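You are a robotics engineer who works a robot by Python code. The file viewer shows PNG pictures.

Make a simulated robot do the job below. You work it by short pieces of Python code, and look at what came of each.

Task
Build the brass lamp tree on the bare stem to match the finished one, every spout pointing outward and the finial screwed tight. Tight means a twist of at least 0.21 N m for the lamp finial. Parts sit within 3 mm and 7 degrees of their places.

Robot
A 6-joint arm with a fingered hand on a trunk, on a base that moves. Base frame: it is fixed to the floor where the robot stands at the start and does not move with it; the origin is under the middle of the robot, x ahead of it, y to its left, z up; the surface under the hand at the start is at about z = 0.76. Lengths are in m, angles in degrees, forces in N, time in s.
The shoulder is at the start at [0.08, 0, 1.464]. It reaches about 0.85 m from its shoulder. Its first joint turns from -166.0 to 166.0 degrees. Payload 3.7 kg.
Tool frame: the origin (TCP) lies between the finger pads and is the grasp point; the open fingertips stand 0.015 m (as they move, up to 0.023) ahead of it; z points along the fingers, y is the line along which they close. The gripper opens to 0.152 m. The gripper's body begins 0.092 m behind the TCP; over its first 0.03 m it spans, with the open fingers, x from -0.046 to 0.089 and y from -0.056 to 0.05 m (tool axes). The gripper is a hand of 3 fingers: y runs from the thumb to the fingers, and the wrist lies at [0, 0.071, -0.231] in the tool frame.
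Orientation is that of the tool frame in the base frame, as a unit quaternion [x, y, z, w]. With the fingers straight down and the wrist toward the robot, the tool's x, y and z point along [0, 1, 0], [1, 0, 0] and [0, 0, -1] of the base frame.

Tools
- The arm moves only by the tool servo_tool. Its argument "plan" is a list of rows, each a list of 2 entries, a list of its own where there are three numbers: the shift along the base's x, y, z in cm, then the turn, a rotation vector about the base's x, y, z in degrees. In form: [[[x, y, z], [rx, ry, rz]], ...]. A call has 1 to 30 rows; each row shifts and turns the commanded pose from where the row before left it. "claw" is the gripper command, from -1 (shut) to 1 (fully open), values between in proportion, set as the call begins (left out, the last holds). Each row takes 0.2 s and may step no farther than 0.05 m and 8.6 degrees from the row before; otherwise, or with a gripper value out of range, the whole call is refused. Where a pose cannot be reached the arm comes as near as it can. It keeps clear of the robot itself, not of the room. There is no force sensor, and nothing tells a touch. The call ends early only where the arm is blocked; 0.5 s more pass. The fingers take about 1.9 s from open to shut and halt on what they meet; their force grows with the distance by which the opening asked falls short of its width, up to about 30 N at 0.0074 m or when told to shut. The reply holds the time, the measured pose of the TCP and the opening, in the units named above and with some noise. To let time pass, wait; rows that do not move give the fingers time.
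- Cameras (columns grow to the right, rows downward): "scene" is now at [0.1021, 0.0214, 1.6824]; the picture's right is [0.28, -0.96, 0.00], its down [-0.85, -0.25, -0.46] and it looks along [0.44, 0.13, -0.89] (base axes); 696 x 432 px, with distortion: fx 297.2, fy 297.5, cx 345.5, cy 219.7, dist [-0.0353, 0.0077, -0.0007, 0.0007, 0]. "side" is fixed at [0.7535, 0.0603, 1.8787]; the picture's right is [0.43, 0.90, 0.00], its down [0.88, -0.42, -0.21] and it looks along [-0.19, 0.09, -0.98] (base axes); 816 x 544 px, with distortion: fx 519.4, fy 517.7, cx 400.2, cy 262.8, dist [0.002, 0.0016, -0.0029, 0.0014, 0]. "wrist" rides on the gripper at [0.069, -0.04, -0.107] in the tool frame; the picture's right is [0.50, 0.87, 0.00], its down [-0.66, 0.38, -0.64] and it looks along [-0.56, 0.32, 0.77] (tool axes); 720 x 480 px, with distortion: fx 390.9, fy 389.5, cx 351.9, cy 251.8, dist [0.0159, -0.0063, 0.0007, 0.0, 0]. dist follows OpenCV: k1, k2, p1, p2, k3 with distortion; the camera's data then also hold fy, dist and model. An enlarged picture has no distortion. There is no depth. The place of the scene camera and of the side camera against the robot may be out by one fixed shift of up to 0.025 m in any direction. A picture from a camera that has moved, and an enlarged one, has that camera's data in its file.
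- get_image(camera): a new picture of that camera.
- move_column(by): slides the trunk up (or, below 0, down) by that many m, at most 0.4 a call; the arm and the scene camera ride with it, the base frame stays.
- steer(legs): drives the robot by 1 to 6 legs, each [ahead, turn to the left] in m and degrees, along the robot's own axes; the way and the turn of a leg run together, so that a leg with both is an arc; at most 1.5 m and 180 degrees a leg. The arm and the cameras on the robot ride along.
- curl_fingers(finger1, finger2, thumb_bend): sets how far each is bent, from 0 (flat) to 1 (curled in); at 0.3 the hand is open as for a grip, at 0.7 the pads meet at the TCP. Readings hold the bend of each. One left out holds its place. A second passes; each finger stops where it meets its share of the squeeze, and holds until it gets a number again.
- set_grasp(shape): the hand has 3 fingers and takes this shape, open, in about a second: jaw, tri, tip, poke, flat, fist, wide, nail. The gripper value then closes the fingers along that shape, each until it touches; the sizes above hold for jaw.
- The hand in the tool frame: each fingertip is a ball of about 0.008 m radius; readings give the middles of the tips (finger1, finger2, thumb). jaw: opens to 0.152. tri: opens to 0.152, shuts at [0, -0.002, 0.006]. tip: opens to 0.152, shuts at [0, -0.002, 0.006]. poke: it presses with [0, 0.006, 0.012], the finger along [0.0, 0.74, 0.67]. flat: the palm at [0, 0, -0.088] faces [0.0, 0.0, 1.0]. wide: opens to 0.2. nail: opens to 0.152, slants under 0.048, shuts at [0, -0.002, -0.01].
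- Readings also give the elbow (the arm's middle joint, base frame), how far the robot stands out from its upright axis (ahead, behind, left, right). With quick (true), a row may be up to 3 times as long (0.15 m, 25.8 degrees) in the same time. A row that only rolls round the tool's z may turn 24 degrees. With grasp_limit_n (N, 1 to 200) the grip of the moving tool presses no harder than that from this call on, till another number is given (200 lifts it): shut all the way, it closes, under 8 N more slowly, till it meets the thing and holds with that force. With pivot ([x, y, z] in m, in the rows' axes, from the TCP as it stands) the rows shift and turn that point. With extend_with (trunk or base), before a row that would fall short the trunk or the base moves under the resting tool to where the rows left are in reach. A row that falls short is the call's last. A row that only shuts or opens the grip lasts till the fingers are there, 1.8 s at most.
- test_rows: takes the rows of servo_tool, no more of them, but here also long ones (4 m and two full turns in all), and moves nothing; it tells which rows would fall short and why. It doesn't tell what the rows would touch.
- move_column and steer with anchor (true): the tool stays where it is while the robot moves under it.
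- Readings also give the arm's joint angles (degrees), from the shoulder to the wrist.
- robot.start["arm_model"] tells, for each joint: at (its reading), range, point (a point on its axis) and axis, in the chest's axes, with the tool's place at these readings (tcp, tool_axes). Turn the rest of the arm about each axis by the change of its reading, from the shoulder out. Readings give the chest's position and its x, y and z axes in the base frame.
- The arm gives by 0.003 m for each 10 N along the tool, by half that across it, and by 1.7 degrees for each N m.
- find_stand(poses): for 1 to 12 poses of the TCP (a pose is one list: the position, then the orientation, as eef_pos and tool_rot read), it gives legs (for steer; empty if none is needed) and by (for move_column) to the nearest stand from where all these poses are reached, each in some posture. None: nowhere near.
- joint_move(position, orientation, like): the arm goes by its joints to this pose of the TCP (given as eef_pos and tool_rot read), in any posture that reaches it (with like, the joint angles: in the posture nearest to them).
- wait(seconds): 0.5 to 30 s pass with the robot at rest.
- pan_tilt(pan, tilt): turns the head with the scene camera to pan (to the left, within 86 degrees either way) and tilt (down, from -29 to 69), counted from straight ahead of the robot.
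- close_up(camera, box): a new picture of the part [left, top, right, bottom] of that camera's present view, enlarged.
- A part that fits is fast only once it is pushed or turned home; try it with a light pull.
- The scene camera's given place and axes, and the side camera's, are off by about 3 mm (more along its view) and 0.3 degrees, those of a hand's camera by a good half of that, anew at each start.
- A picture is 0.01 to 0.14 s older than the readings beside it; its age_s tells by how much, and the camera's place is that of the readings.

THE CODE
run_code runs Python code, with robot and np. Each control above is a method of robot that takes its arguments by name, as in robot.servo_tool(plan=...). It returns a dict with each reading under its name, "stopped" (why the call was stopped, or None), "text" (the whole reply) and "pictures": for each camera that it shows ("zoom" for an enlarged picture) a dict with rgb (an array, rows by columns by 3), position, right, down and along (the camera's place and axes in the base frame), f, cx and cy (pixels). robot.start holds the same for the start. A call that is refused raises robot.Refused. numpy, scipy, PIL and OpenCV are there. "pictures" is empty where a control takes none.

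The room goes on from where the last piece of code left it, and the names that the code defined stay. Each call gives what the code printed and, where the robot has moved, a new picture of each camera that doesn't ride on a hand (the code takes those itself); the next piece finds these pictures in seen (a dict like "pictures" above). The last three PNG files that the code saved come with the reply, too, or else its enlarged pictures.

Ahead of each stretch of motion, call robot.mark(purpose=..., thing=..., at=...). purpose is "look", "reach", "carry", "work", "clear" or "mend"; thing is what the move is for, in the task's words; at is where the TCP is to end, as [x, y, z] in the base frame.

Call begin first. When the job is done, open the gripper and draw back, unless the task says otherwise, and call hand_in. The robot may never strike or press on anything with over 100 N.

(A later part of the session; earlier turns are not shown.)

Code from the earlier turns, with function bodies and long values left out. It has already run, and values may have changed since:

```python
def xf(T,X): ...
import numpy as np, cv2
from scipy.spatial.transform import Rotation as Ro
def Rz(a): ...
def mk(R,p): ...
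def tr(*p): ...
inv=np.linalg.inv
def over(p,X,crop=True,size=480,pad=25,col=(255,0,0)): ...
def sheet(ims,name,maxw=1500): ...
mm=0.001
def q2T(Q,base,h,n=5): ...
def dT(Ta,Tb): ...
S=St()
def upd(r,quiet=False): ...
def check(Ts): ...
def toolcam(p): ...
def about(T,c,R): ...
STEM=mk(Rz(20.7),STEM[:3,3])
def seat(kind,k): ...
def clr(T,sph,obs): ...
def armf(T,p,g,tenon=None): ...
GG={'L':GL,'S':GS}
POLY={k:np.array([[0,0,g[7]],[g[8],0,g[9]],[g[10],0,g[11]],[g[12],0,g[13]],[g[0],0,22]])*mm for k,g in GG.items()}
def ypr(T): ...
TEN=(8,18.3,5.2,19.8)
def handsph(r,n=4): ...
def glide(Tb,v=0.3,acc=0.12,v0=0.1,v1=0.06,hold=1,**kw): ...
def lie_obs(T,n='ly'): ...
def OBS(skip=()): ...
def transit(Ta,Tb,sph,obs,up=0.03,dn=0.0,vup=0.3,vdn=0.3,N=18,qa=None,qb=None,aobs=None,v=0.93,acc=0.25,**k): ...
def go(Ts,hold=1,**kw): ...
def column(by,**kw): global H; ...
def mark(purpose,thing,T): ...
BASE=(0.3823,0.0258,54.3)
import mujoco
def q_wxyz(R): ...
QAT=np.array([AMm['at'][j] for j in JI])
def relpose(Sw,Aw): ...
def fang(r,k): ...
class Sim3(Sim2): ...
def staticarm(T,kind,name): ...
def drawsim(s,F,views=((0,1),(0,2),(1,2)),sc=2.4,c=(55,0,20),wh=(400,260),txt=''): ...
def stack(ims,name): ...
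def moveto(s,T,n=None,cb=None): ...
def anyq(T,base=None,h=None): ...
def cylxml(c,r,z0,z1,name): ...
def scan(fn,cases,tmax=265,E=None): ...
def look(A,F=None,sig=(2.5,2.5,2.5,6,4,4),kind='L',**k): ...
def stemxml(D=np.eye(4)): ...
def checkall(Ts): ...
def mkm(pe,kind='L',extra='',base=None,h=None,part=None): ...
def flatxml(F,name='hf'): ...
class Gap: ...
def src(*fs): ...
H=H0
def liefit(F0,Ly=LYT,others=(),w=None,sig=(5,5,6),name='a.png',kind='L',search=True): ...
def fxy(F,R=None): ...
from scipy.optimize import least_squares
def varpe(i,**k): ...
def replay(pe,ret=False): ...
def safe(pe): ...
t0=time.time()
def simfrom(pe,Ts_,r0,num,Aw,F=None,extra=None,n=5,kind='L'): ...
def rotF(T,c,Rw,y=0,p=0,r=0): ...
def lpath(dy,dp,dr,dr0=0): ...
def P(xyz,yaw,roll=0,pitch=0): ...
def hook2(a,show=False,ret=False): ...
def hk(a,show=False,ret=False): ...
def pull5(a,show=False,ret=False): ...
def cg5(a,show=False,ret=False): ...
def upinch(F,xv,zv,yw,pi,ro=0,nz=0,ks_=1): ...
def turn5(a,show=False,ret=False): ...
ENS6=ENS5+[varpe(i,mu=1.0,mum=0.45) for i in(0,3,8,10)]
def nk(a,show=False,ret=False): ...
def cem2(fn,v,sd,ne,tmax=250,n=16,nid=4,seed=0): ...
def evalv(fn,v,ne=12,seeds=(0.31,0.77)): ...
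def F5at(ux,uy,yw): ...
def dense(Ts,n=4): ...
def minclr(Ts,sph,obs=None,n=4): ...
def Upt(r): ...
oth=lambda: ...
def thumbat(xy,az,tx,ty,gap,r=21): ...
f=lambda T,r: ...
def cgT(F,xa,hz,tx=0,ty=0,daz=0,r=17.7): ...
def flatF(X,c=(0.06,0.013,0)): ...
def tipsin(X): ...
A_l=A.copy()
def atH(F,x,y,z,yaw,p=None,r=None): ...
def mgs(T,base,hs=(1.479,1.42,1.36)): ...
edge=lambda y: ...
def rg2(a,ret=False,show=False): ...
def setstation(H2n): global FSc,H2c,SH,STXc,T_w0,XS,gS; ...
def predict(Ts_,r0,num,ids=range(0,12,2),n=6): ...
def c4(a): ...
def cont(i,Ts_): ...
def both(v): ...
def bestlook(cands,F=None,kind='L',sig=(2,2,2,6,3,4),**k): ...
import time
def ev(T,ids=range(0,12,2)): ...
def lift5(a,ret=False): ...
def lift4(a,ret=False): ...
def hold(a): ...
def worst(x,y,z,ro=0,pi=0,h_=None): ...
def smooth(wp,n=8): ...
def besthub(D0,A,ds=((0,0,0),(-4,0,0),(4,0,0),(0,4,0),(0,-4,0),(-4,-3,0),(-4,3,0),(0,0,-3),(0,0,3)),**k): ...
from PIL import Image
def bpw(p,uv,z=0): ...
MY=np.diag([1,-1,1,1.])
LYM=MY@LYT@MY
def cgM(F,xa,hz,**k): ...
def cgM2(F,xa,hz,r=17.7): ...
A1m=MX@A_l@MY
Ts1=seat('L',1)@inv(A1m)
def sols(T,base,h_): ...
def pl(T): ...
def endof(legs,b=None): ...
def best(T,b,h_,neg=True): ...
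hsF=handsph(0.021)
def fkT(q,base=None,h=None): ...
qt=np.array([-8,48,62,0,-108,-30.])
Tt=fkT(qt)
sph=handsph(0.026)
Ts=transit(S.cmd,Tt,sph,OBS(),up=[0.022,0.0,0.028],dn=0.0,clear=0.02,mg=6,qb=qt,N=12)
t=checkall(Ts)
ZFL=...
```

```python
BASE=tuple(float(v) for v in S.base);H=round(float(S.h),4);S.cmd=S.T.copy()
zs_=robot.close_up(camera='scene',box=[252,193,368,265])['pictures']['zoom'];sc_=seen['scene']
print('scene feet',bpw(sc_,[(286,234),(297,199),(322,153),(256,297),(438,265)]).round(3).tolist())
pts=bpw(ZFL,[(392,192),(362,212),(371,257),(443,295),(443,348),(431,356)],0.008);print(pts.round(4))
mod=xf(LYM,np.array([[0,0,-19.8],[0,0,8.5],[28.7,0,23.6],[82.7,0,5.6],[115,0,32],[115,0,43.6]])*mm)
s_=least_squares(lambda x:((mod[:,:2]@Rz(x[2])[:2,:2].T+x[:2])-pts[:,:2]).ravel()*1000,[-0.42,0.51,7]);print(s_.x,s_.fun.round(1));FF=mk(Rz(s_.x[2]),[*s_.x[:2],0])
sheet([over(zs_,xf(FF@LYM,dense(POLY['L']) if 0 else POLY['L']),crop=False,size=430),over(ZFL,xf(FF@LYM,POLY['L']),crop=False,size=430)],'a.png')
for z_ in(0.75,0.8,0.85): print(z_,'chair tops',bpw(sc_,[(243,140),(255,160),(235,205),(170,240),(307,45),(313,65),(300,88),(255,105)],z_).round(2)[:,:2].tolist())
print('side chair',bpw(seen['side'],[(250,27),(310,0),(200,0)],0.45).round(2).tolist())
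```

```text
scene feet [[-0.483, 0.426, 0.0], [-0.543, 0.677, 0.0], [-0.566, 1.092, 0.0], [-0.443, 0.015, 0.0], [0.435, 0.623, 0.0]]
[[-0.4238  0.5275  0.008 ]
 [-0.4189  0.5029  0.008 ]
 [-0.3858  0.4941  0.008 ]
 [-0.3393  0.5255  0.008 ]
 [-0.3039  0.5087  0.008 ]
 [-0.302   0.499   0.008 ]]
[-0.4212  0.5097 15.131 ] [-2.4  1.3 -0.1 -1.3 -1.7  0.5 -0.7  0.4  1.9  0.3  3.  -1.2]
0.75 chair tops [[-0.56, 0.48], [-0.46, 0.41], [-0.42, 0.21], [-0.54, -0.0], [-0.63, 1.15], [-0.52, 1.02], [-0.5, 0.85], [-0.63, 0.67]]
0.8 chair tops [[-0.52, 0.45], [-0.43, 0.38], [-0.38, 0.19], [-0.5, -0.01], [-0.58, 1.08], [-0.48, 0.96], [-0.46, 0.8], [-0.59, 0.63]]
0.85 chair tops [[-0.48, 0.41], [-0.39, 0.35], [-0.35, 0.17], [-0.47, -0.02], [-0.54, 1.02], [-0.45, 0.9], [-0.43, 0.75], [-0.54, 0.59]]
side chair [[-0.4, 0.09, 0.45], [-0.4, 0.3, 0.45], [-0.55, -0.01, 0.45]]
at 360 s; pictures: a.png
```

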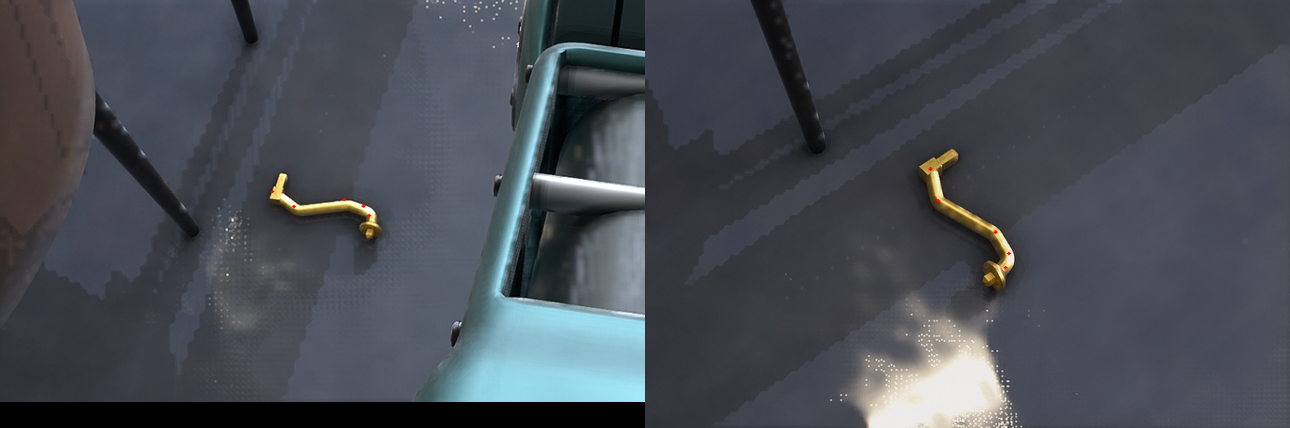

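```python
FF=tr(0.003,-0.002,0)@FF;Tf=cgM(FF,67,10);HW=xf(Tf,hsF[:,:3]);res=[];dk=xf(FF@LYM,[0.128,0,0.032])[0]
for a in np.arange(0.62,0.85,0.02):
    for d in range(-4,15,2):
        b=endof([[a,d]]);m1,q1_=best(Tf,b,0.645);m1b,_=best(tr(0,0,0.02)@Tf,b,0.645)
        if min(m1,m1b)<6: continue
        ms=[(min(best(Ts1,b,h_)[0],best(tr(0,0,0.04)@Ts1,b,h_)[0],-best(Ts1,b,h_)[1][4] if best(Ts1,b,h_)[1] is not None else -99),h_) for h_ in(1.05,1.1,1.15,1.2)];m2,h2=max(ms)
        res.append((round(min(m1,m1b)),round(m2),h2,round(float(np.hypot(*(dk[:2]-b[:2]))),3),round(float(np.hypot(0.435-b[0],0.623-b[1])),3),round(a,2),d,tuple(map(float,b)),q1_.round(0).astype(int).tolist(),best(Ts1,b,h2)[1].round(0).astype(int).tolist() if m2>0 else 0))
res.sort(key=lambda a:-min(a[0]*1.5,a[1],(a[3]-0.30)*500,(a[4]-0.32)*500));[print(r) for r in res[:10]]
```

```text
(15, 24, 1.2, 0.348, 0.383, np.float64(0.78), 6, (0.059, 0.549, 104.1), [-82, 29, 42, 35, -91, 57], [140, 5, 93, 114, -65, 68])
(16, 22, 1.2, 0.346, 0.384, np.float64(0.8), 6, (0.055, 0.569, 104.1), [-85, 29, 42, 36, -90, 60], [142, 7, 89, 114, -68, 68])
(16, 20, 1.2, 0.346, 0.386, np.float64(0.82), 6, (0.051, 0.588, 104.1), [-88, 29, 43, 37, -89, 62], [144, 10, 86, 114, -70, 68])
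(13, 32, 1.2, 0.345, 0.4, np.float64(0.72), 8, (0.058, 0.488, 106.1), [-72, 28, 45, 32, -97, 52], [132, 0, 98, 114, -56, 64])
(13, 29, 1.2, 0.34, 0.398, np.float64(0.74), 8, (0.054, 0.507, 106.1), [-75, 26, 47, 33, -97, 54], [135, 2, 96, 114, -59, 65])
(13, 27, 1.2, 0.35, 0.383, np.float64(0.76), 6, (0.063, 0.53, 104.1), [-80, 30, 40, 34, -92, 55], [137, 2, 95, 114, -63, 67])
(14, 27, 1.2, 0.337, 0.397, np.float64(0.76), 8, (0.05, 0.527, 106.1), [-77, 26, 49, 34, -96, 57], [137, 4, 93, 114, -61, 66])
(12, 35, 1.2, 0.351, 0.404, np.float64(0.7), 8, (0.062, 0.468, 106.1), [-70, 29, 42, 31, -97, 49], [129, -2, 100, 115, -53, 62])
(12, 29, 1.2, 0.352, 0.386, np.float64(0.74), 6, (0.066, 0.51, 104.1), [-77, 31, 39, 33, -93, 53], [135, 0, 98, 114, -60, 66])
(16, 18, 1.2, 0.347, 0.388, np.float64(0.84), 6, (0.047, 0.608, 104.1), [-90, 29, 42, 37, -87, 64], [146, 13, 82, 114, -72, 68])
at 360 s; pictures: none, as the robot has not moved
```

```python
r=robot.steer(legs=[[0.73,7.5]]);upd(r);print(r['robot x, y, heading'],S.base,r['stands out'],r['trunk travel left (down, up)'])
BASE=tuple(float(v) for v in S.base);S.cmd=S.T.copy()
print(best(Tf,BASE,0.645),best(tr(0,0,0.02)@Tf,BASE,0.645))
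if r['stopped'] is None: column(-0.4)
```

```text
t=364.7 stop: None pos [-0.2598, 1.1348, 1.0942] q [-8.2, 47.7, 62.2, -0.1, -107.8, -29.9] h 1.4601 w 0.0291 bend [0.61, 0.61, 0.62] r [25.3, 24.7, 24.7] z [7.9, 6.0, 5.9]
[0.0531, 0.5055, 105.6] (np.float64(0.056), np.float64(0.5048), np.float64(105.629004389516)) [0.732, 0.268, 0.304, 0.304] [-0.82, 0.02]
(np.float64(18.814401346603773), array([-74.9514,  27.1223,  45.7603,  32.8978, -96.1856,  53.8598])) (np.float64(13.61789261320726), array([ -74.9514,   25.048 ,   54.0401,   33.4229, -101.3821,   57.2932]))
t=370.2 stop: None pos [-0.2591, 1.1356, 0.6951] q [-8.2, 47.7, 62.2, -0.1, -107.8, -29.8] h 1.0610 w 0.0291 bend [0.61, 0.61, 0.62] r [25.3, 24.7, 24.7] z [7.9, 6.0, 5.9]
H 1.058 1.061 [0.0007 0.0008 0.0009]
at 370 s; pictures: scene, side
```

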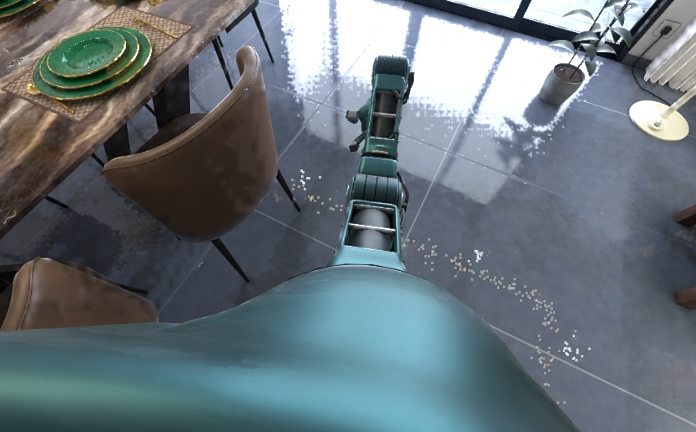

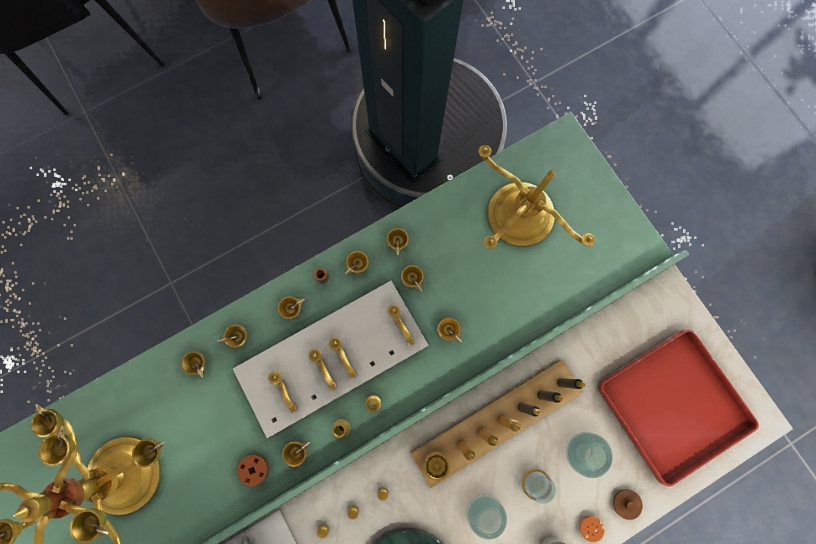

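```python
sc2=seen['scene']
for z_ in(0.7,0.75,0.8,0.85): print(z_,bpw(sc_,[(241,140),(307,43),(250,103)],z_).round(3)[:,:2].tolist(),bpw(sc2,[(40,260),(247,48),(105,167)],z_).round(3)[:,:2].tolist())
print([(h_,best(Tf,BASE,h_)[0].round(1),best(tr(0,0,0.03)@Tf,BASE,h_)[0].round(1),best(tr(0,0,0.05)@Tf,BASE,h_)[0].round(1)) for h_ in(0.645,0.661,0.67)])
H=round(float(S.h),4);column(-0.4);H=round(float(S.h),4);BASE=tuple(float(v) for v in S.base);S.cmd=S.T.copy();print(BASE,H)
```

```text
0.7 [[-0.611, 0.506], [-0.677, 1.237], [-0.702, 0.715]] [[-0.647, 0.428], [-0.744, 1.207], [-0.733, 0.66]]
0.75 [[-0.571, 0.474], [-0.633, 1.168], [-0.657, 0.673]] [[-0.59, 0.443], [-0.679, 1.155], [-0.669, 0.655]]
0.8 [[-0.531, 0.442], [-0.59, 1.098], [-0.612, 0.63]] [[-0.534, 0.457], [-0.614, 1.102], [-0.605, 0.65]]
0.85 [[-0.491, 0.41], [-0.546, 1.029], [-0.568, 0.587]] [[-0.477, 0.472], [-0.549, 1.05], [-0.541, 0.644]]
[(0.645, np.float64(18.8), np.float64(11.3), np.float64(7.0)), (0.661, np.float64(9.5), np.float64(15.1), np.float64(10.4)), (0.67, np.float64(3.2), np.float64(17.4), np.float64(12.4))]
t=375.5 stop: None pos [-0.2603, 1.136, 0.2942] q [-8.1, 47.8, 62.1, 0.0, -107.7, -29.9] h 0.6609 w 0.0291 bend [0.61, 0.61, 0.62] r [25.3, 24.7, 24.7] z [7.9, 6.0, 5.9]
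H 0.661 0.6609 [-0.0005  0.0012  0.    ]
(0.0565, 0.5052, 105.61090738243757) 0.6609
at 376 s; pictures: scene, side
```

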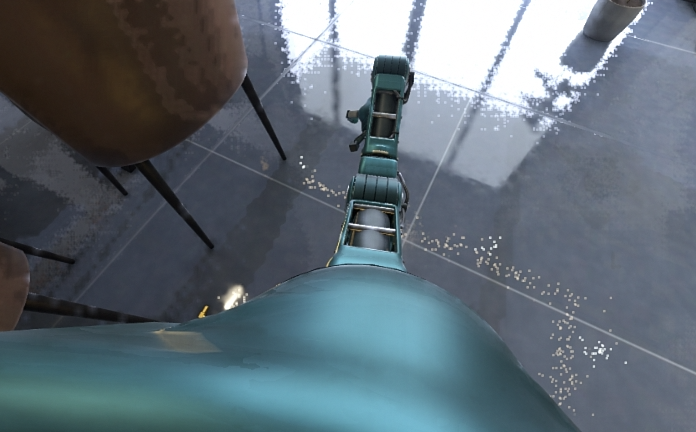

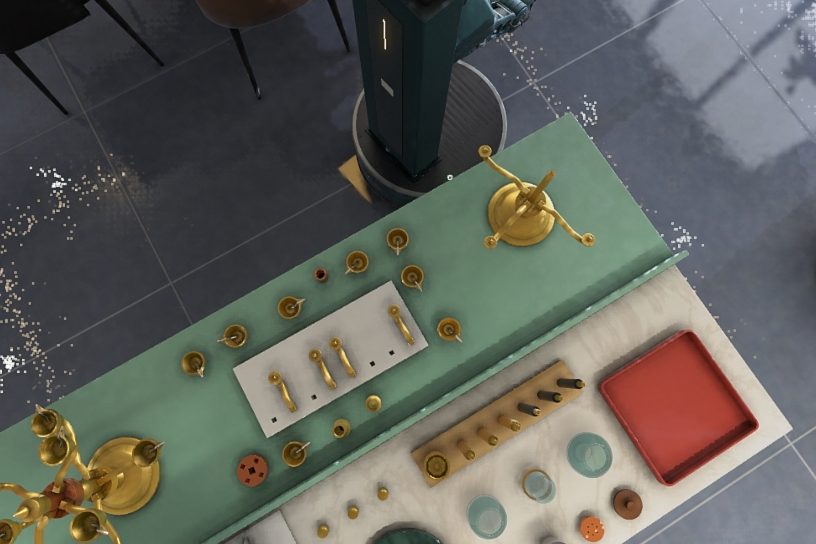

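```python
FLO=[('floor','b',mk(np.eye(3),[0,0.5,-0.05]),np.array([2,2,0.05])),('ch1','c',np.array([-0.745,0.87]),0.29,0.38,0.82),('ch2','c',np.array([-0.675,0.22]),0.30,0.38,0.82),
 ('l1','k',np.array([-0.543,0.677,0]),np.array([-0.60,0.72,0.42]),0.014),('l2','k',np.array([-0.566,1.09,0]),np.array([-0.61,1.03,0.42]),0.014),('l3','k',np.array([-0.483,0.426,0]),np.array([-0.53,0.37,0.42]),0.014)]
def baseobs(): return [('base','c',np.array(BASE[:2]),0.272,0,0.31)]
Th=tr(0,0,0.05)@Tf;qb=best(Th,BASE,H)[1];sph=handsph(0.025);ob=FLO+baseobs()+lie_obs(FF@LYM)
Ts=transit(S.cmd,Th,sph,ob,up=0,dn=0.012,clear=0.035,mg=6,qb=qb,N=16);print(len(Ts),minclr(Ts,sph,ob));t=checkall(Ts)
print([(T[:3,3]*1000).round(0).tolist() for T in Ts[::2]]);print(S.Q[::3].round(0))
print(check([S.cmd]+Ts[::2][1:]+[Th,Tf]))
gF=Gap(flatxml(FF),FF@LYM);print([gF(cgM(FF,67,hz),[25]*3) for hz in(30,20,12)])
```

```text
rows 20 margin 6 q4min 39 q2min 24 maxdq 8 tilt 42 zmax 0.294 {'base': '-20@20', 'ch1': '35@14', 'lyt1': '38@20', 'lyt2': '39@20', 'lyd': '40@20'}
21 (34.0, 'ch1', 13.5)
test: every row is in reach
[[-260.0, 1136.0, 294.0], [-278.0, 1112.0, 271.0], [-312.0, 1055.0, 225.0], [-344.0, 984.0, 181.0], [-368.0, 906.0, 145.0], [-383.0, 821.0, 119.0], [-389.0, 733.0, 105.0], [-388.0, 643.0, 103.0], [-375.0, 555.0, 105.0], [-356.0, 519.0, 86.0], [-353.0, 519.0, 66.0]]
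[[  -8.   48.   61.   -0. -107.  -30.]
 [ -12.   46.   58.    6. -109.  -18.]
 [ -21.   42.   51.   16. -109.    4.]
 [ -32.   40.   44.   26. -108.   25.]
 [ -44.   39.   39.   36. -106.   45.]
 [ -60.   37.   41.   41. -108.   61.]
 [ -74.   26.   60.   36. -108.   63.]]
test: every row is in reach
every row is in reach
[{'part': 10.4, 'hf': 18.5}, {'part': 4.3, 'hf': 8.5}, {'part': 2.3, 'hf': 0.5}]
at 376 s; pictures: scene, side
```

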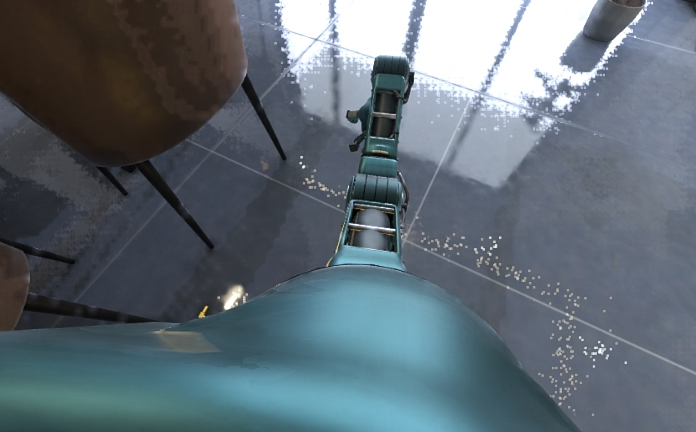

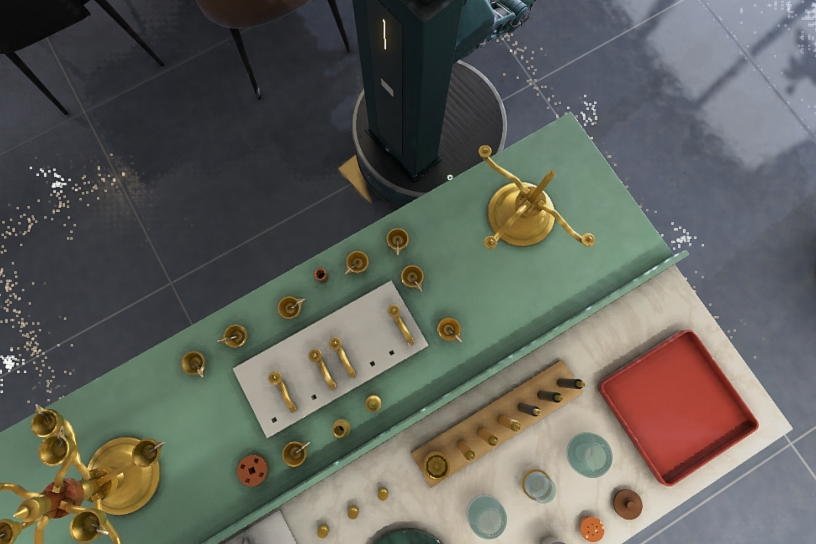

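```python
def baseobs(): return [('base','c',np.array(BASE[:2]),0.272,0,0.25)]
ob=FLO+baseobs()+lie_obs(FF@LYM);Th=tr(0,0,0.045)@Tf;qb=best(Th,BASE,H)[1]
Ts=transit(S.cmd,Th,sph,FLO+lie_obs(FF@LYM),up=0,dn=0.010,clear=0.045,mg=6,qb=qb,N=16,aobs=ob,v=0.8);print(len(Ts),minclr(Ts,sph,ob));t=checkall(Ts)
print([(T[:3,3]*1000).round(0).tolist() for T in Ts[::2]])
if 'every row' in t and minclr(Ts,sph,ob)[0]>25:
    mark('mend','long arm on the floor',Tf);go(Ts,hold=1)
    w=robot.get_image(camera='wrist')['pictures']['wrist'];wt=toolcam(w);A0=inv(S.cmd)@FF@LYM
    sheet([over(wt,armf(A0,wt,GG['L'],TEN)[0],crop=False,size=480)],'a.png')
```

```text
rows 21 margin 6 q4min 57 q2min 18 maxdq 7 tilt 42 zmax 0.294 {'base': '33@15', 'lyt1': '34@21', 'lyt2': '34@21', 'lyd': '36@21', 'lyt0': '37@21'}
22 (33.6, 'lyt1', 21.0)
test: every row is in reach
[[-260.0, 1136.0, 294.0], [-279.0, 1110.0, 274.0], [-312.0, 1054.0, 238.0], [-341.0, 989.0, 206.0], [-363.0, 920.0, 181.0], [-378.0, 846.0, 161.0], [-387.0, 771.0, 147.0], [-389.0, 694.0, 135.0], [-383.0, 618.0, 125.0], [-368.0, 544.0, 108.0], [-353.0, 519.0, 72.0]]
t=380.1 stop: None pos [-0.3512, 0.5163, 0.0591] q [-75.3, 24.1, 57.3, 33.9, -103.1, 59.0] h 0.6610 w 0.0291 bend [0.61, 0.61, 0.62] r [25.3, 24.7, 24.7] z [7.9, 6.0, 5.9]
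   meas-cmd mm [ 1.9 -2.2 -2.1] deg [ 0.03 -0.11 -0.19]
at 380 s; pictures: scene, side, a.png
```

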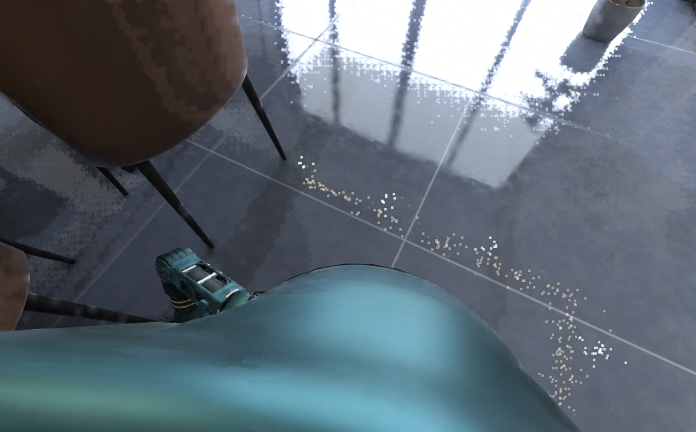

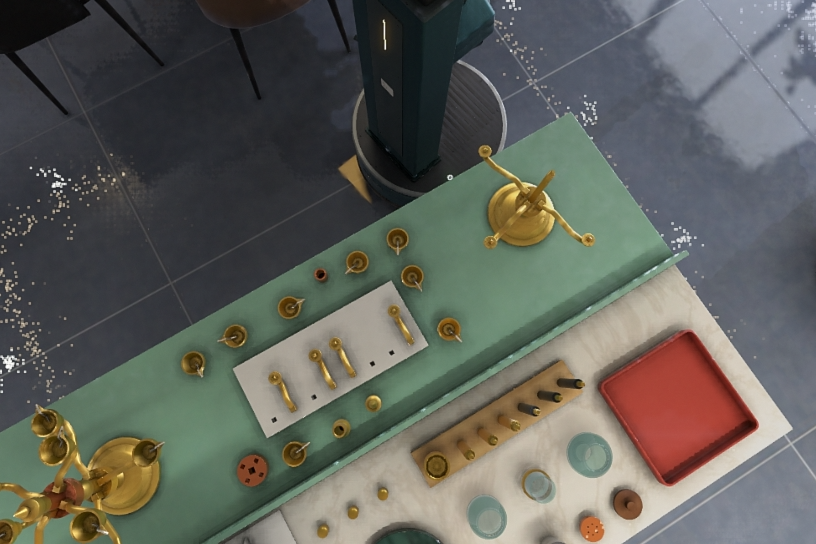

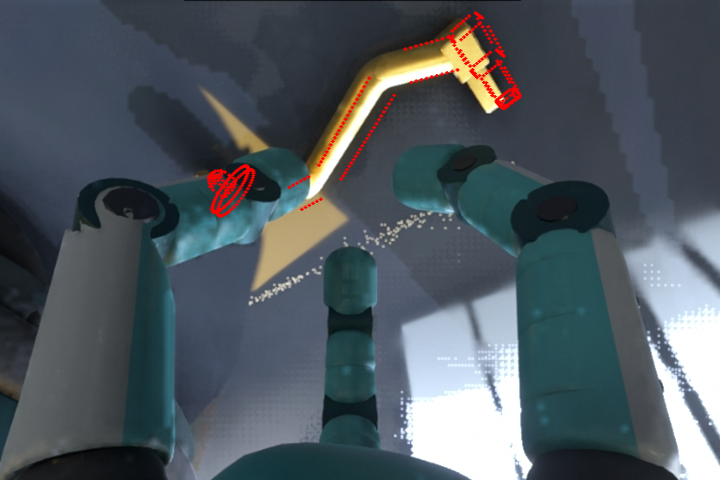

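```python
FF1=liefit(FF,LYM,sig=(6,6,5),name=None)
A=bestlook([inv(S.cmd)@FF1@LYM],FF1,sig=(2,2,3,3,2,2));X=S.cmd@A@inv(LYM);print(fxy(X,FF),ypr(X),S.ok,(xf(X,[0.06,-0.013,0])[0]*1000).round(1))
```

```text
fit ['163/186 med 0.43']
sd [0.05 0.05 0.07]
[(183, [(150, 169), (55, 68)])]
  fit ['150/169 med 0.35', '55/67 med 0.16']
tube (y,z) at x=-15,0,15: [-9.64, 53.57] [-9.43, 53.23] [-9.21, 52.89] hump x 36.7 tenon end [49.6  41.38 56.19]
in F [ 28.9 -23.5   8.8   0.5  -0.2  85.1] tip [-0.1 19.5  5. ] sd [0.  0.2 0.1 0.3 0.1 0.2]
[ 5.1 -2.5  0.8 -0.8] [14.3  1.6  1. ] 0.8649789029535865 [-351.3  508.9   -1.1]
at 380 s; pictures: a.png
```

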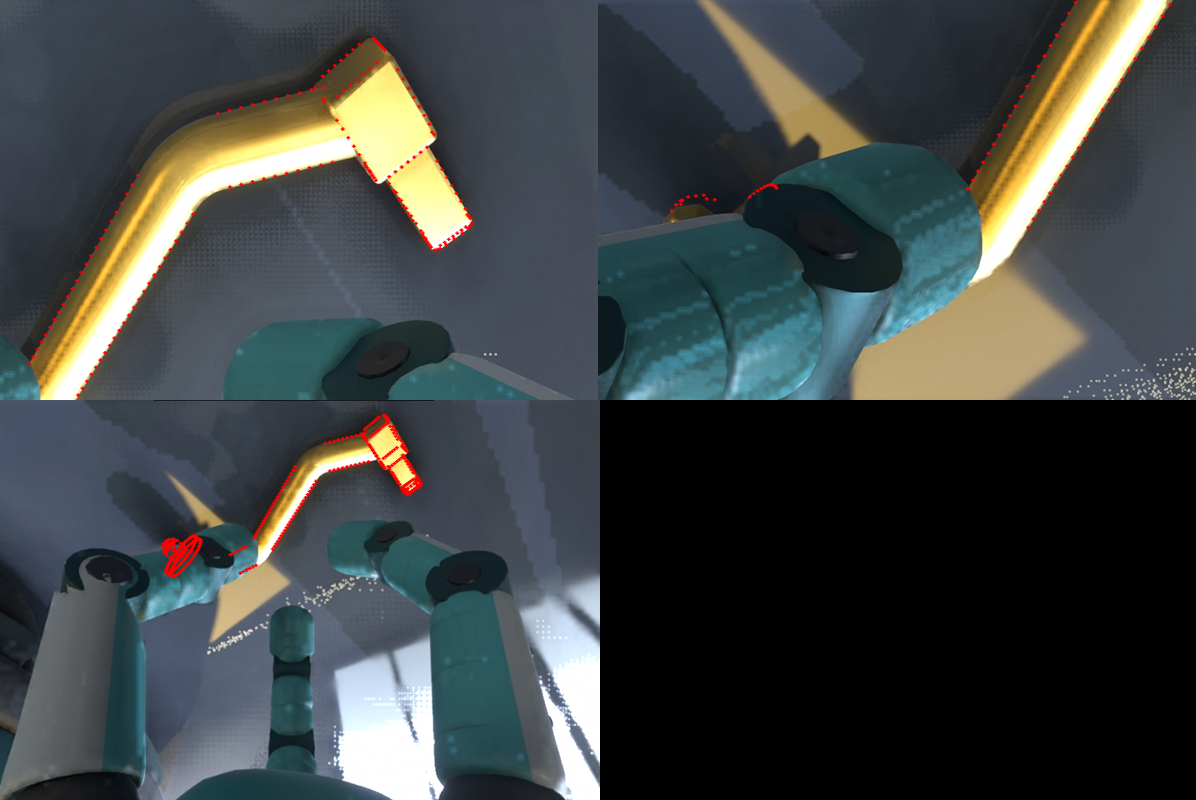

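```python
print('arm 5 tube point in tool',(xf(A_l,[0.067,0,0.0108])[0]*1000).round(1))
FFm=FF1.copy();Tb=cgM(FFm,67,23);print(gF(Tb,[25]*3,Aw=FFm@LYM),best(Tb,BASE,H),best(cgM(FFm,67,9),BASE,H))
glide(Tb,v=0.25,acc=0.08,v0=0.08,v1=0.05,hold=2)
FF2=liefit(FFm,LYM,sig=(3,3,2),name=None,search=False)
A=bestlook([inv(S.cmd)@FF2@LYM,inv(S.cmd)@FFm@LYM],FFm,sig=(2,2,3,1.5,1,1));X=S.cmd@A@inv(LYM);print(fxy(X,FFm),fxy(FF2,FFm),ypr(X),S.ok,(xf(X,[0.06,-0.013,0])[0]*1000).round(1))
def tipsinM(X): t=xf(MY@inv(X)@S.cmd,S.tips)*1000;n=np.array([np.cos(np.radians(71.7)),np.sin(np.radians(71.7))]);print('tips',t.round(1).tolist(),'across',((t[:,:2]-[28.64,23.47])@n).round(1),'above tube centre',(t[:,2]-9.13).round(1))
tipsinM(X)
```

```text
arm 5 tube point in tool [-0.7 -1.4 11.7]
{'part': 5.8, 'hf': 11.5} (np.float64(19.29826348772781), array([-75.2557,  25.6133,  47.7265,  33.5417, -95.7017,  55.4415])) (np.float64(13.670298616134225), array([-75.2557,  27.6772,  40.6439,  33.3672, -91.5137,  52.67  ]))
t=381.7 stop: None pos [-0.3468, 0.516, 0.0279] q [-75.4, 25.7, 47.3, 33.6, -95.5, 55.2] h 0.6610 w 0.0291 bend [0.61, 0.61, 0.62] r [25.3, 24.7, 24.7] z [7.9, 6.0, 5.9]
   meas-cmd mm [ 0.4  0.  -1.3] deg [-0.08 -0.14  0.09]
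  fit ['175/187 med 0.47']
sd [0.05 0.05 0.07]
[(188, [(146, 170), (62, 66)]), (188, [(146, 170), (62, 66)])]
  fit ['143/170 med 0.40', '64/66 med 0.24']
tube (y,z) at x=-15,0,15: [-6.16, 19.91] [-6.15, 19.84] [-6.14, 19.78] hump x 39.6 tenon end [53.17 43.88 24.77]
in F [ 29.9 -24.8   9.5  -0.1  -1.6  84.3] tip [ 1.4 18.4  4.4] sd [0.  0.1 0.1 0.2 0.1 0.1]
[ 1.3 -1.3  0.5 -0.1] [ 1.2 -1.1 -0.  -0.3] [13.7  0.2  0.2] 0.8813559322033898 [-349.6  507.4    0.2]
tips [[39.4, 0.3, 20.9], [81.3, -12.8, 22.9], [72.4, 28.5, 23.2]] across [-18.6 -17.9  18.5] above tube centre [11.8 13.8 14. ]
at 382 s; pictures: scene, side, a.png
```

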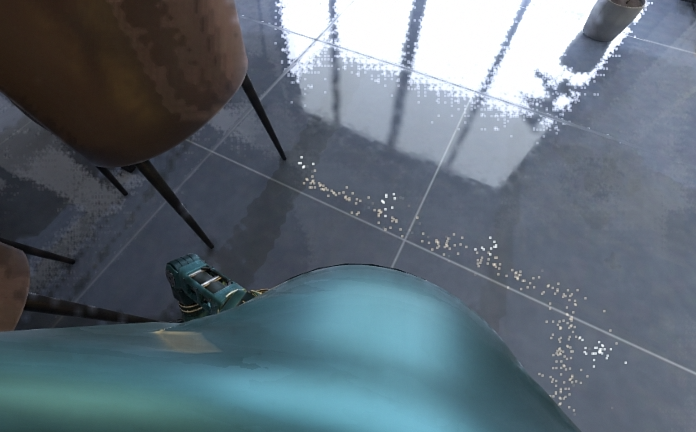

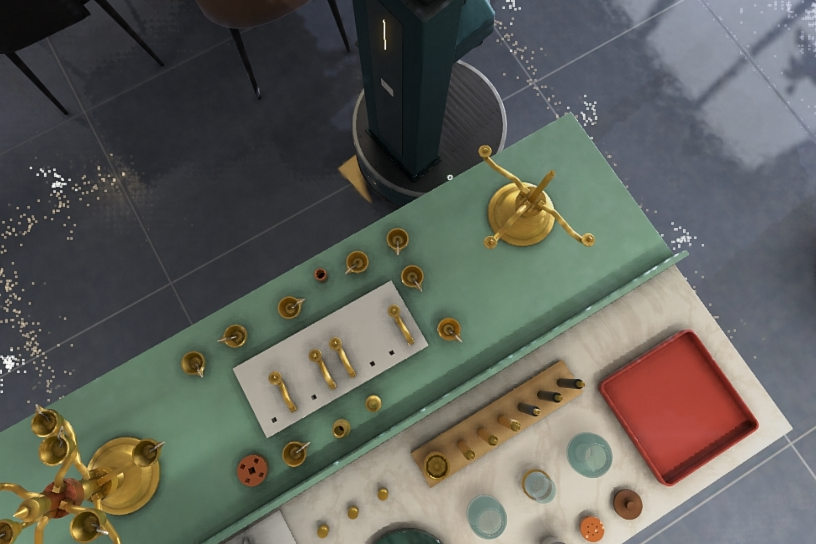

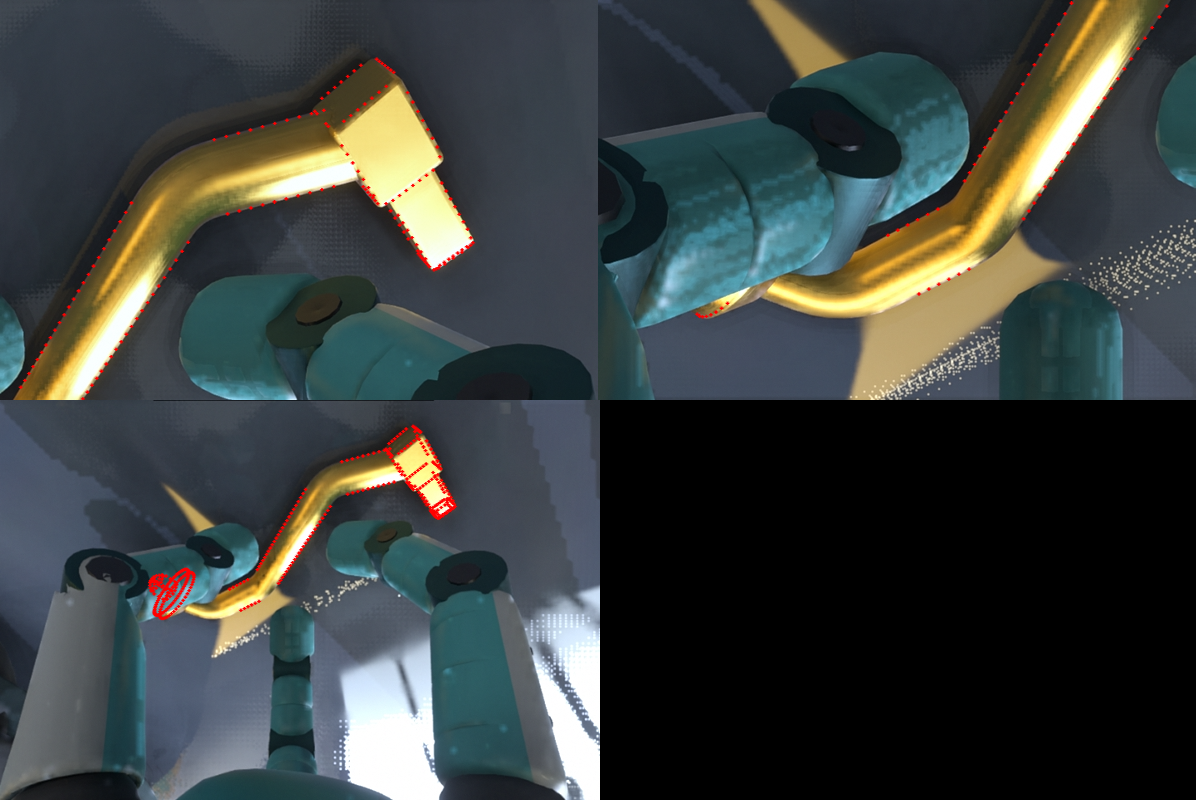

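```python
FF3=flatF(X,(0.06,-0.013,0));print(fxy(FF3,FFm))
def side1(a,ret=False,show=False):
    pe,(xa,hz,lim,err),nz=a;T0=cgM(FF3,xa,hz+nz);m=mkm(pe,extra=flatxml(FF3));s=Sim3(m,anyq(T0),[24.5]*3,Aw=tr(0,0,0.0003)@FF3@LYM).setup(pe[1]['cfg']);s.Tc=T0;s.F=FF3;I=[]
    s.step(0.1);s.curl([8,8,8],1.0,lim);A0=s.A();f0=s.fn()
    moveto(s,tr(0,0,0.011)@s.Tc,5);moveto(s,tr(0,0,0.08)@s.Tc,6);A1=s.A();p1=xf(A1,[0.067,0,0.0108])[0]*1000
    up=FF3@tr(0,0.03,0.12)@inv(A1);moveto(s,up,12);s.step(0.2);A2=s.A();d=relpose(A1,A2);Aw2=s.bT('part')
    if show: I.append(drawsim(s,Aw2,c=(55,0,10)));stack(I,'a.png')
    for v in([0.03,0,0],[0,0.03,0],[-0.03,-0.03,0]): moveto(s,tr(*v)@s.Tc,3)
    s.step(0.2);d2=relpose(A2,s.A())
    if ret: return s
    return np.r_[p1[2]<20,np.abs(d[3:]).max()<5,np.abs(d2[3:]).max()<1,1,p1,relpose(A0,A1)[3:],d[3:],np.abs(d2).max(),f0,s.fn()]
t0=time.time();print(side1((ENS6[0],(66,10,14,0),0),show=True).round(1),time.time()-t0)
scan(side1,[(66,10,14,0),(66,9,14,0),(66,11.5,14,0),(62,10,14,0),(66,10,9,0),(66,10,22,0)],E=ENS6,tmax=200)
```

```text
[ 1.3 -1.3  0.2 -0.1]
Traceback (most recent call last):
  File "code515", line 12, in <module>
    t0=time.time();print(side1((ENS6[0],(66,10,14,0),0),show=True).round(1),time.time()-t0)
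                         ~~~~~^^^^^^^^^^^^^^^^^^^^^^^^^^^^^^^^^^^^
  File "code515", line 6, in side1
    up=FF3@tr(0,0.03,0.12)@inv(A1);moveto(s,up,12);s.step(0.2);A2=s.A();d=relpose(A1,A2);Aw2=s.bT('part')
                                   ~~~~~~^^^^^^^^^
  File "code239", line 31, in moveto
    a,b=dT(s.Tc,T);n=n or int(max(2,np.ceil(np.linalg.norm(a)/0.006),np.ceil(np.linalg.norm(b)/4)));move2(s,ikpath(line(s.Tc,T,n),s.q),cb=cb);s.Tc=T
                                                                                                            ~~~~~~^^^^^^^^^^^^^^^^^^^^
  File "code251", line 4, in ikpath
    for T in Ts: qn=ik1(T,BASE if base is None else base,H if h is None else h,(q+180)%360-180);q=q+((qn-q+180)%360-180);out.append(q)
                    ~~~^^^^^^^^^^^^^^^^^^^^^^^^^^^^^^^^^^^^^^^^^^^^^^^^^^^^^^^^^^^^^^^^^^^^^^^^
RuntimeError: out of reach 0.639
at 382 s; pictures: none, as the robot has not moved
```

```python
def side1(a,ret=False,show=False):
    pe,(xa,hz,lim,err),nz=a;T0=cgM(FF3,xa,hz+nz);m=mkm(pe,extra=flatxml(FF3));s=Sim3(m,anyq(T0),[24.5]*3,Aw=tr(0,0,0.0003)@FF3@LYM).setup(pe[1]['cfg']);s.Tc=T0;s.F=FF3;I=[]
    s.step(0.1);s.curl([8,8,8],1.0,lim);A0=s.A();f0=s.fn()
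    moveto(s,tr(0,0,0.011)@s.Tc,5);moveto(s,tr(0,0,0.06)@s.Tc,6);A1=s.A();p1=xf(A1,[0.067,0,0.0108])[0]*1000;zA=s.bT('part')[:3,2]
    for u in np.linspace(0,1,12): g=(1-u)*np.array([0,0,1.])+u*zA;m.opt.gravity[:]=-9.81*g/np.linalg.norm(g);s.step(0.2)
    A2=s.A();d=relpose(A1,A2);Aw2=s.bT('part')
    if show: I.append(drawsim(s,Aw2,c=(55,0,10)));stack(I,'a.png')
    for v in([0.03,0,0],[0,0.03,0],[-0.03,-0.03,0]): moveto(s,tr(*v)@s.Tc,3)
    s.step(0.2);d2=relpose(A2,s.A())
    if ret: return s
    return np.r_[p1[2]<20,np.abs(d[3:]).max()<5,np.abs(d2[3:]).max()<1,1,p1,relpose(A0,A1)[3:],d[3:],np.abs(d2).max(),f0,s.fn()]
t0=time.time();print(side1((ENS6[0],(66,10,14,0),0),show=True).round(1),time.time()-t0)
scan(side1,[(66,10,14,0),(66,9,14,0),(66,11.5,14,0),(62,10,14,0),(66,10,9,0),(66,10,22,0)],E=ENS6,tmax=200)
```

```text
[ 1.   1.   1.   1.  -1.  -9.7  9.8 40.3 -5.1 -5.8  1.5 -0.6 -0.5  0.6 12.1 12.  10.6  8.4  7.  14.3] 0.7576661109924316
(66, 10, 14, 0) ok [12, 12, 8, 12] med [-1.2, -7.2, 8.6, 28.2, -1.0, -5.7, -0.6, -0.5, 0.2, 0.7, 12.0, 12.2, 10.5, 8.3, 7.3, 14.1]
(66, 9, 14, 0) ok [12, 12, 7, 12] med [-1.3, -7.7, 8.4, 29.0, -0.8, -7.8, 0.6, -0.5, -0.1, 0.8, 12.1, 12.1, 10.3, 7.7, 6.8, 13.2]
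(66, 11.5, 14, 0) ok [12, 12, 11, 12] med [-0.3, -8.1, 9.4, 13.7, 0.1, -2.0, 0.0, -0.7, 0.2, 0.4, 7.3, 7.6, 12.6, 6.5, 5.8, 11.3]
(62, 10, 14, 0) ok [12, 12, 8, 12] med [-5.5, -7.4, 8.1, 27.3, -0.2, -7.8, 0.4, -0.1, -0.1, 0.8, 11.8, 12.2, 10.3, 7.9, 7.2, 14.2]
(66, 10, 9, 0) ok [12, 12, 11, 12] med [-1.0, -7.9, 10.4, 14.8, -0.0, 0.6, 0.1, -0.4, 0.0, 0.6, 7.8, 7.9, 7.3, 5.6, 5.1, 8.9]
(66, 10, 22, 0) ok [12, 11, 5, 12] med [-1.1, -5.7, 5.3, 39.1, -1.2, -11.4, -1.6, -0.2, 0.7, 1.2, 19.6, 19.6, 11.4, 10.3, 9.4, 18.6]
at 382 s; pictures: a.png
```

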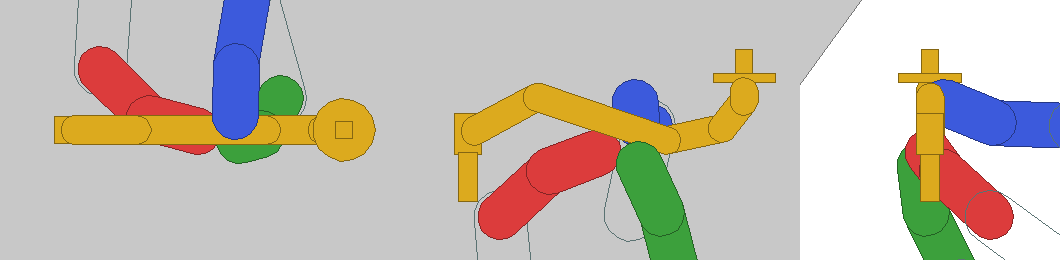

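```python
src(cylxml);print([o for o in OBS() if o[0] in('foot','dome','collar','hubB')])
class GapV(Gap):
    """gap check with the hand anywhere: the scene is moved to a fixed reachable hand pose"""
    def __init__(s,bodies,kind='L'):
        s.q=np.array([0,30,60,0,-90,0.]);s.b0=(BASE,H);s.T0=None;super().__init__(bodies,np.eye(4),kind);m=s.m;s.ids=[b for b in range(m.nbody) if m.body(b).name[:1] in('n','h') and m.body(b).name and m.body_parentid[b]==0]
        s.P0={b:mk(Ro.from_quat(np.roll(m.body_quat[b],-1)).as_matrix(),m.body_pos[b].copy()) for b in s.ids};s.T0=fkT(s.q);s.q=anyq(s.T0)
    def __call__(s,T,r,names=None,Aw=None):
        m,d=s.m,s.d;D=s.T0@inv(T);d.qpos[:6]=np.radians(s.q-QAT);d.qpos[6:18]=np.concatenate([fang(r[k]*mm,k) for k in range(3)])
        for b in s.ids: X=D@s.P0[b];m.body_pos[b]=X[:3,3];m.body_quat[b]=q_wxyz(X[:3,:3])
        X=D@(Aw if Aw is not None else tr(0,0,-5));d.qpos[18:21]=X[:3,3];d.qpos[21:25]=q_wxyz(X[:3,:3]);mujoco.mj_kinematics(m,d)
        return {n:round(min(mujoco.mj_geomDistance(m,d,a,b,0.03,None) for a in s.FG for b in G_)*1000,1) for n,G_ in s.G.items() if names is None or n in names}
def cy(name,c,r,z0,z1): return f'<body name="{name}" pos="{c[0]} {c[1]} {(z0+z1)/2}"><geom type="cylinder" contype="4" conaffinity="11" size="{r} {(z1-z0)/2}"/></body>'
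od={o[0]:o for o in OBS()};c0=STEM[:2,3]
TREE1=stemxml()+staticarm(seat('L',0),'L','n0')+staticarm(seat('L',2),'L','n2')+staticarm(seat('L',3),'L','n3')+cy('nhub',c0,0.030,0.8385,0.8606)+''.join(cy('n'+k,od[k][2],od[k][3],od[k][4],od[k][5]) for k in('foot','dome'))
gv=GapV(TREE1)
pv=np.array([0.067,0,0.0108]);ax=np.array([np.cos(np.radians(18.3)),0,-np.sin(np.radians(18.3))])
for ex in(-8,0,8,16,24):
  for dx in(0,3):
    Am=A1m@about(np.eye(4),pv,Ro.from_rotvec(ax*ex,degrees=True).as_matrix())@tr(*(-ax*dx*mm));T=seat('L',1)@inv(Am)
    print(ex,dx,T[:3,2].round(2),gv(T,[12,12,12],('ns','n2','nhub','nfoot','ndome')),gv(T,[24,24,24],('n2','nhub','nfoot','ndome')),clr(T,handsph(0.012)[-6:],OBS()))
```

```text
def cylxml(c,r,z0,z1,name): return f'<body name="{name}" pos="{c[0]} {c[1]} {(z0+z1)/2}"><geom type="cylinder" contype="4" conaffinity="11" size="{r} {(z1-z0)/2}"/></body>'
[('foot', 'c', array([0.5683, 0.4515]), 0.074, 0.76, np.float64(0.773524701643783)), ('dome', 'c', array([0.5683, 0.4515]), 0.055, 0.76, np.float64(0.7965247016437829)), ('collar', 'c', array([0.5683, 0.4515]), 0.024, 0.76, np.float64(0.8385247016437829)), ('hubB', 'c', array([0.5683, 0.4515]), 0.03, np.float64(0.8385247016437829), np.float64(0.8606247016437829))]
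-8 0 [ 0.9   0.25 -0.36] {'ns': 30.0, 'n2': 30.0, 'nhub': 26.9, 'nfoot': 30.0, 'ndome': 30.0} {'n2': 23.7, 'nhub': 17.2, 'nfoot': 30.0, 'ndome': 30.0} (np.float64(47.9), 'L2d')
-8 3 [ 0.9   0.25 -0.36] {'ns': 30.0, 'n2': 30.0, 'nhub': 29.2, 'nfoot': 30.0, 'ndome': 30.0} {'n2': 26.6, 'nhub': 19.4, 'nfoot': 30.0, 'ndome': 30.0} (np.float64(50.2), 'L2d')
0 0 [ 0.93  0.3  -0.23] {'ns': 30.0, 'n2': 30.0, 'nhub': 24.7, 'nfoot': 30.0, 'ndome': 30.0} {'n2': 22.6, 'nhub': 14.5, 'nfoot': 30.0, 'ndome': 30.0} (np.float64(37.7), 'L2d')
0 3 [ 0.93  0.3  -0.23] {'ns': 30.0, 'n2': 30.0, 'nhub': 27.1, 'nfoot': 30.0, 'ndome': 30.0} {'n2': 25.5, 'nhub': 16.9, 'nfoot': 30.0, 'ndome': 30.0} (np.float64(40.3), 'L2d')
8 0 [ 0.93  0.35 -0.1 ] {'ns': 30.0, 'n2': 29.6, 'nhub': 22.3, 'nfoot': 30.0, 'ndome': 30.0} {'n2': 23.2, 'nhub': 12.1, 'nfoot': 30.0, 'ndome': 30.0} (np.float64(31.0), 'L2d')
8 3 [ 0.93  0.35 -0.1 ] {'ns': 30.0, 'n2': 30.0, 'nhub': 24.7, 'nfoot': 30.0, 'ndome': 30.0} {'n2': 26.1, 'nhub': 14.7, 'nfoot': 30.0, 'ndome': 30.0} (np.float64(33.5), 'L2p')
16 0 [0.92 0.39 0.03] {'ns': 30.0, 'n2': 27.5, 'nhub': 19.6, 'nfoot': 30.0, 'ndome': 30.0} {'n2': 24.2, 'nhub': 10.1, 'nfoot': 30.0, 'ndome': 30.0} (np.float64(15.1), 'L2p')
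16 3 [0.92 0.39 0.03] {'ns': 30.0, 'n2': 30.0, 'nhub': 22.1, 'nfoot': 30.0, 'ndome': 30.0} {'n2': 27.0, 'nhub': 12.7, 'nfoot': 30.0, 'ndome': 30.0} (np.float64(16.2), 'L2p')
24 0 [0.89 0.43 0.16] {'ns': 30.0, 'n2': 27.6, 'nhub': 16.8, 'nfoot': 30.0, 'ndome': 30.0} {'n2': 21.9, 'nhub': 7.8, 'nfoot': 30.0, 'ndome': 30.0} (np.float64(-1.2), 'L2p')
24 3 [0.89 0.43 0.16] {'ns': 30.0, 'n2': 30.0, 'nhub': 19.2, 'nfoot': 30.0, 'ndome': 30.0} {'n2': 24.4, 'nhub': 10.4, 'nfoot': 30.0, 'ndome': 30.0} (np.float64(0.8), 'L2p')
at 382 s; pictures: none, as the robot has not moved
```

```python
TC=cgM(FF3,67,10.0)
glide(TC,v=0.12,acc=0.06,v0=0.06,v1=0.03,hold=2,grasp_limit_n=14)
A=look(inv(S.cmd)@FF3@LYM,FF3,sig=(1,1,1,1.5,1,1),search=False);X=S.cmd@A@inv(LYM);print(fxy(X,FF3),ypr(X));tipsinM(X);print(S.tips.round(4).tolist())
```

```text
t=383.0 stop: None pos [-0.3464, 0.514, 0.0163] q [-75.5, 27.0, 42.2, 33.5, -92.1, 53.2] h 0.6610 w 0.0282 bend [0.61, 0.61, 0.62] r [25.3, 24.7, 24.7] z [6.2, 6.0, 5.9]
   meas-cmd mm [-0.7 -0.9 -0.1] deg [-0.11 -0.03  0.16]
  fit ['134/167 med 0.40', '96/101 med 0.41']
tube (y,z) at x=-15,0,15: [-4.76, 8.41] [-4.83, 8.2] [-4.9, 7.99] hump x 39.9 tenon end [53.78 44.84 13.22]
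in F [ 29.3 -23.9   8.6   0.3  -1.3  83.5] tip [ 0.5 19.1  3. ] sd [0.  0.1 0.1 0.1 0.1 0.1]
[ 0.5 -0.6 -0.7  0.3] [14.   0.5 -0.6]
tips [[40.2, 1.3, 11.0], [82.1, -11.5, 11.7], [73.0, 29.8, 11.3]] across [-17.4 -16.4  19.9] above tube centre [1.9 2.6 2.1]
[[0.022, 0.0125, 0.0062], [-0.0218, 0.0117, 0.006], [-0.0003, -0.0247, 0.0059]]
at 383 s; pictures: scene, side, a.png
```

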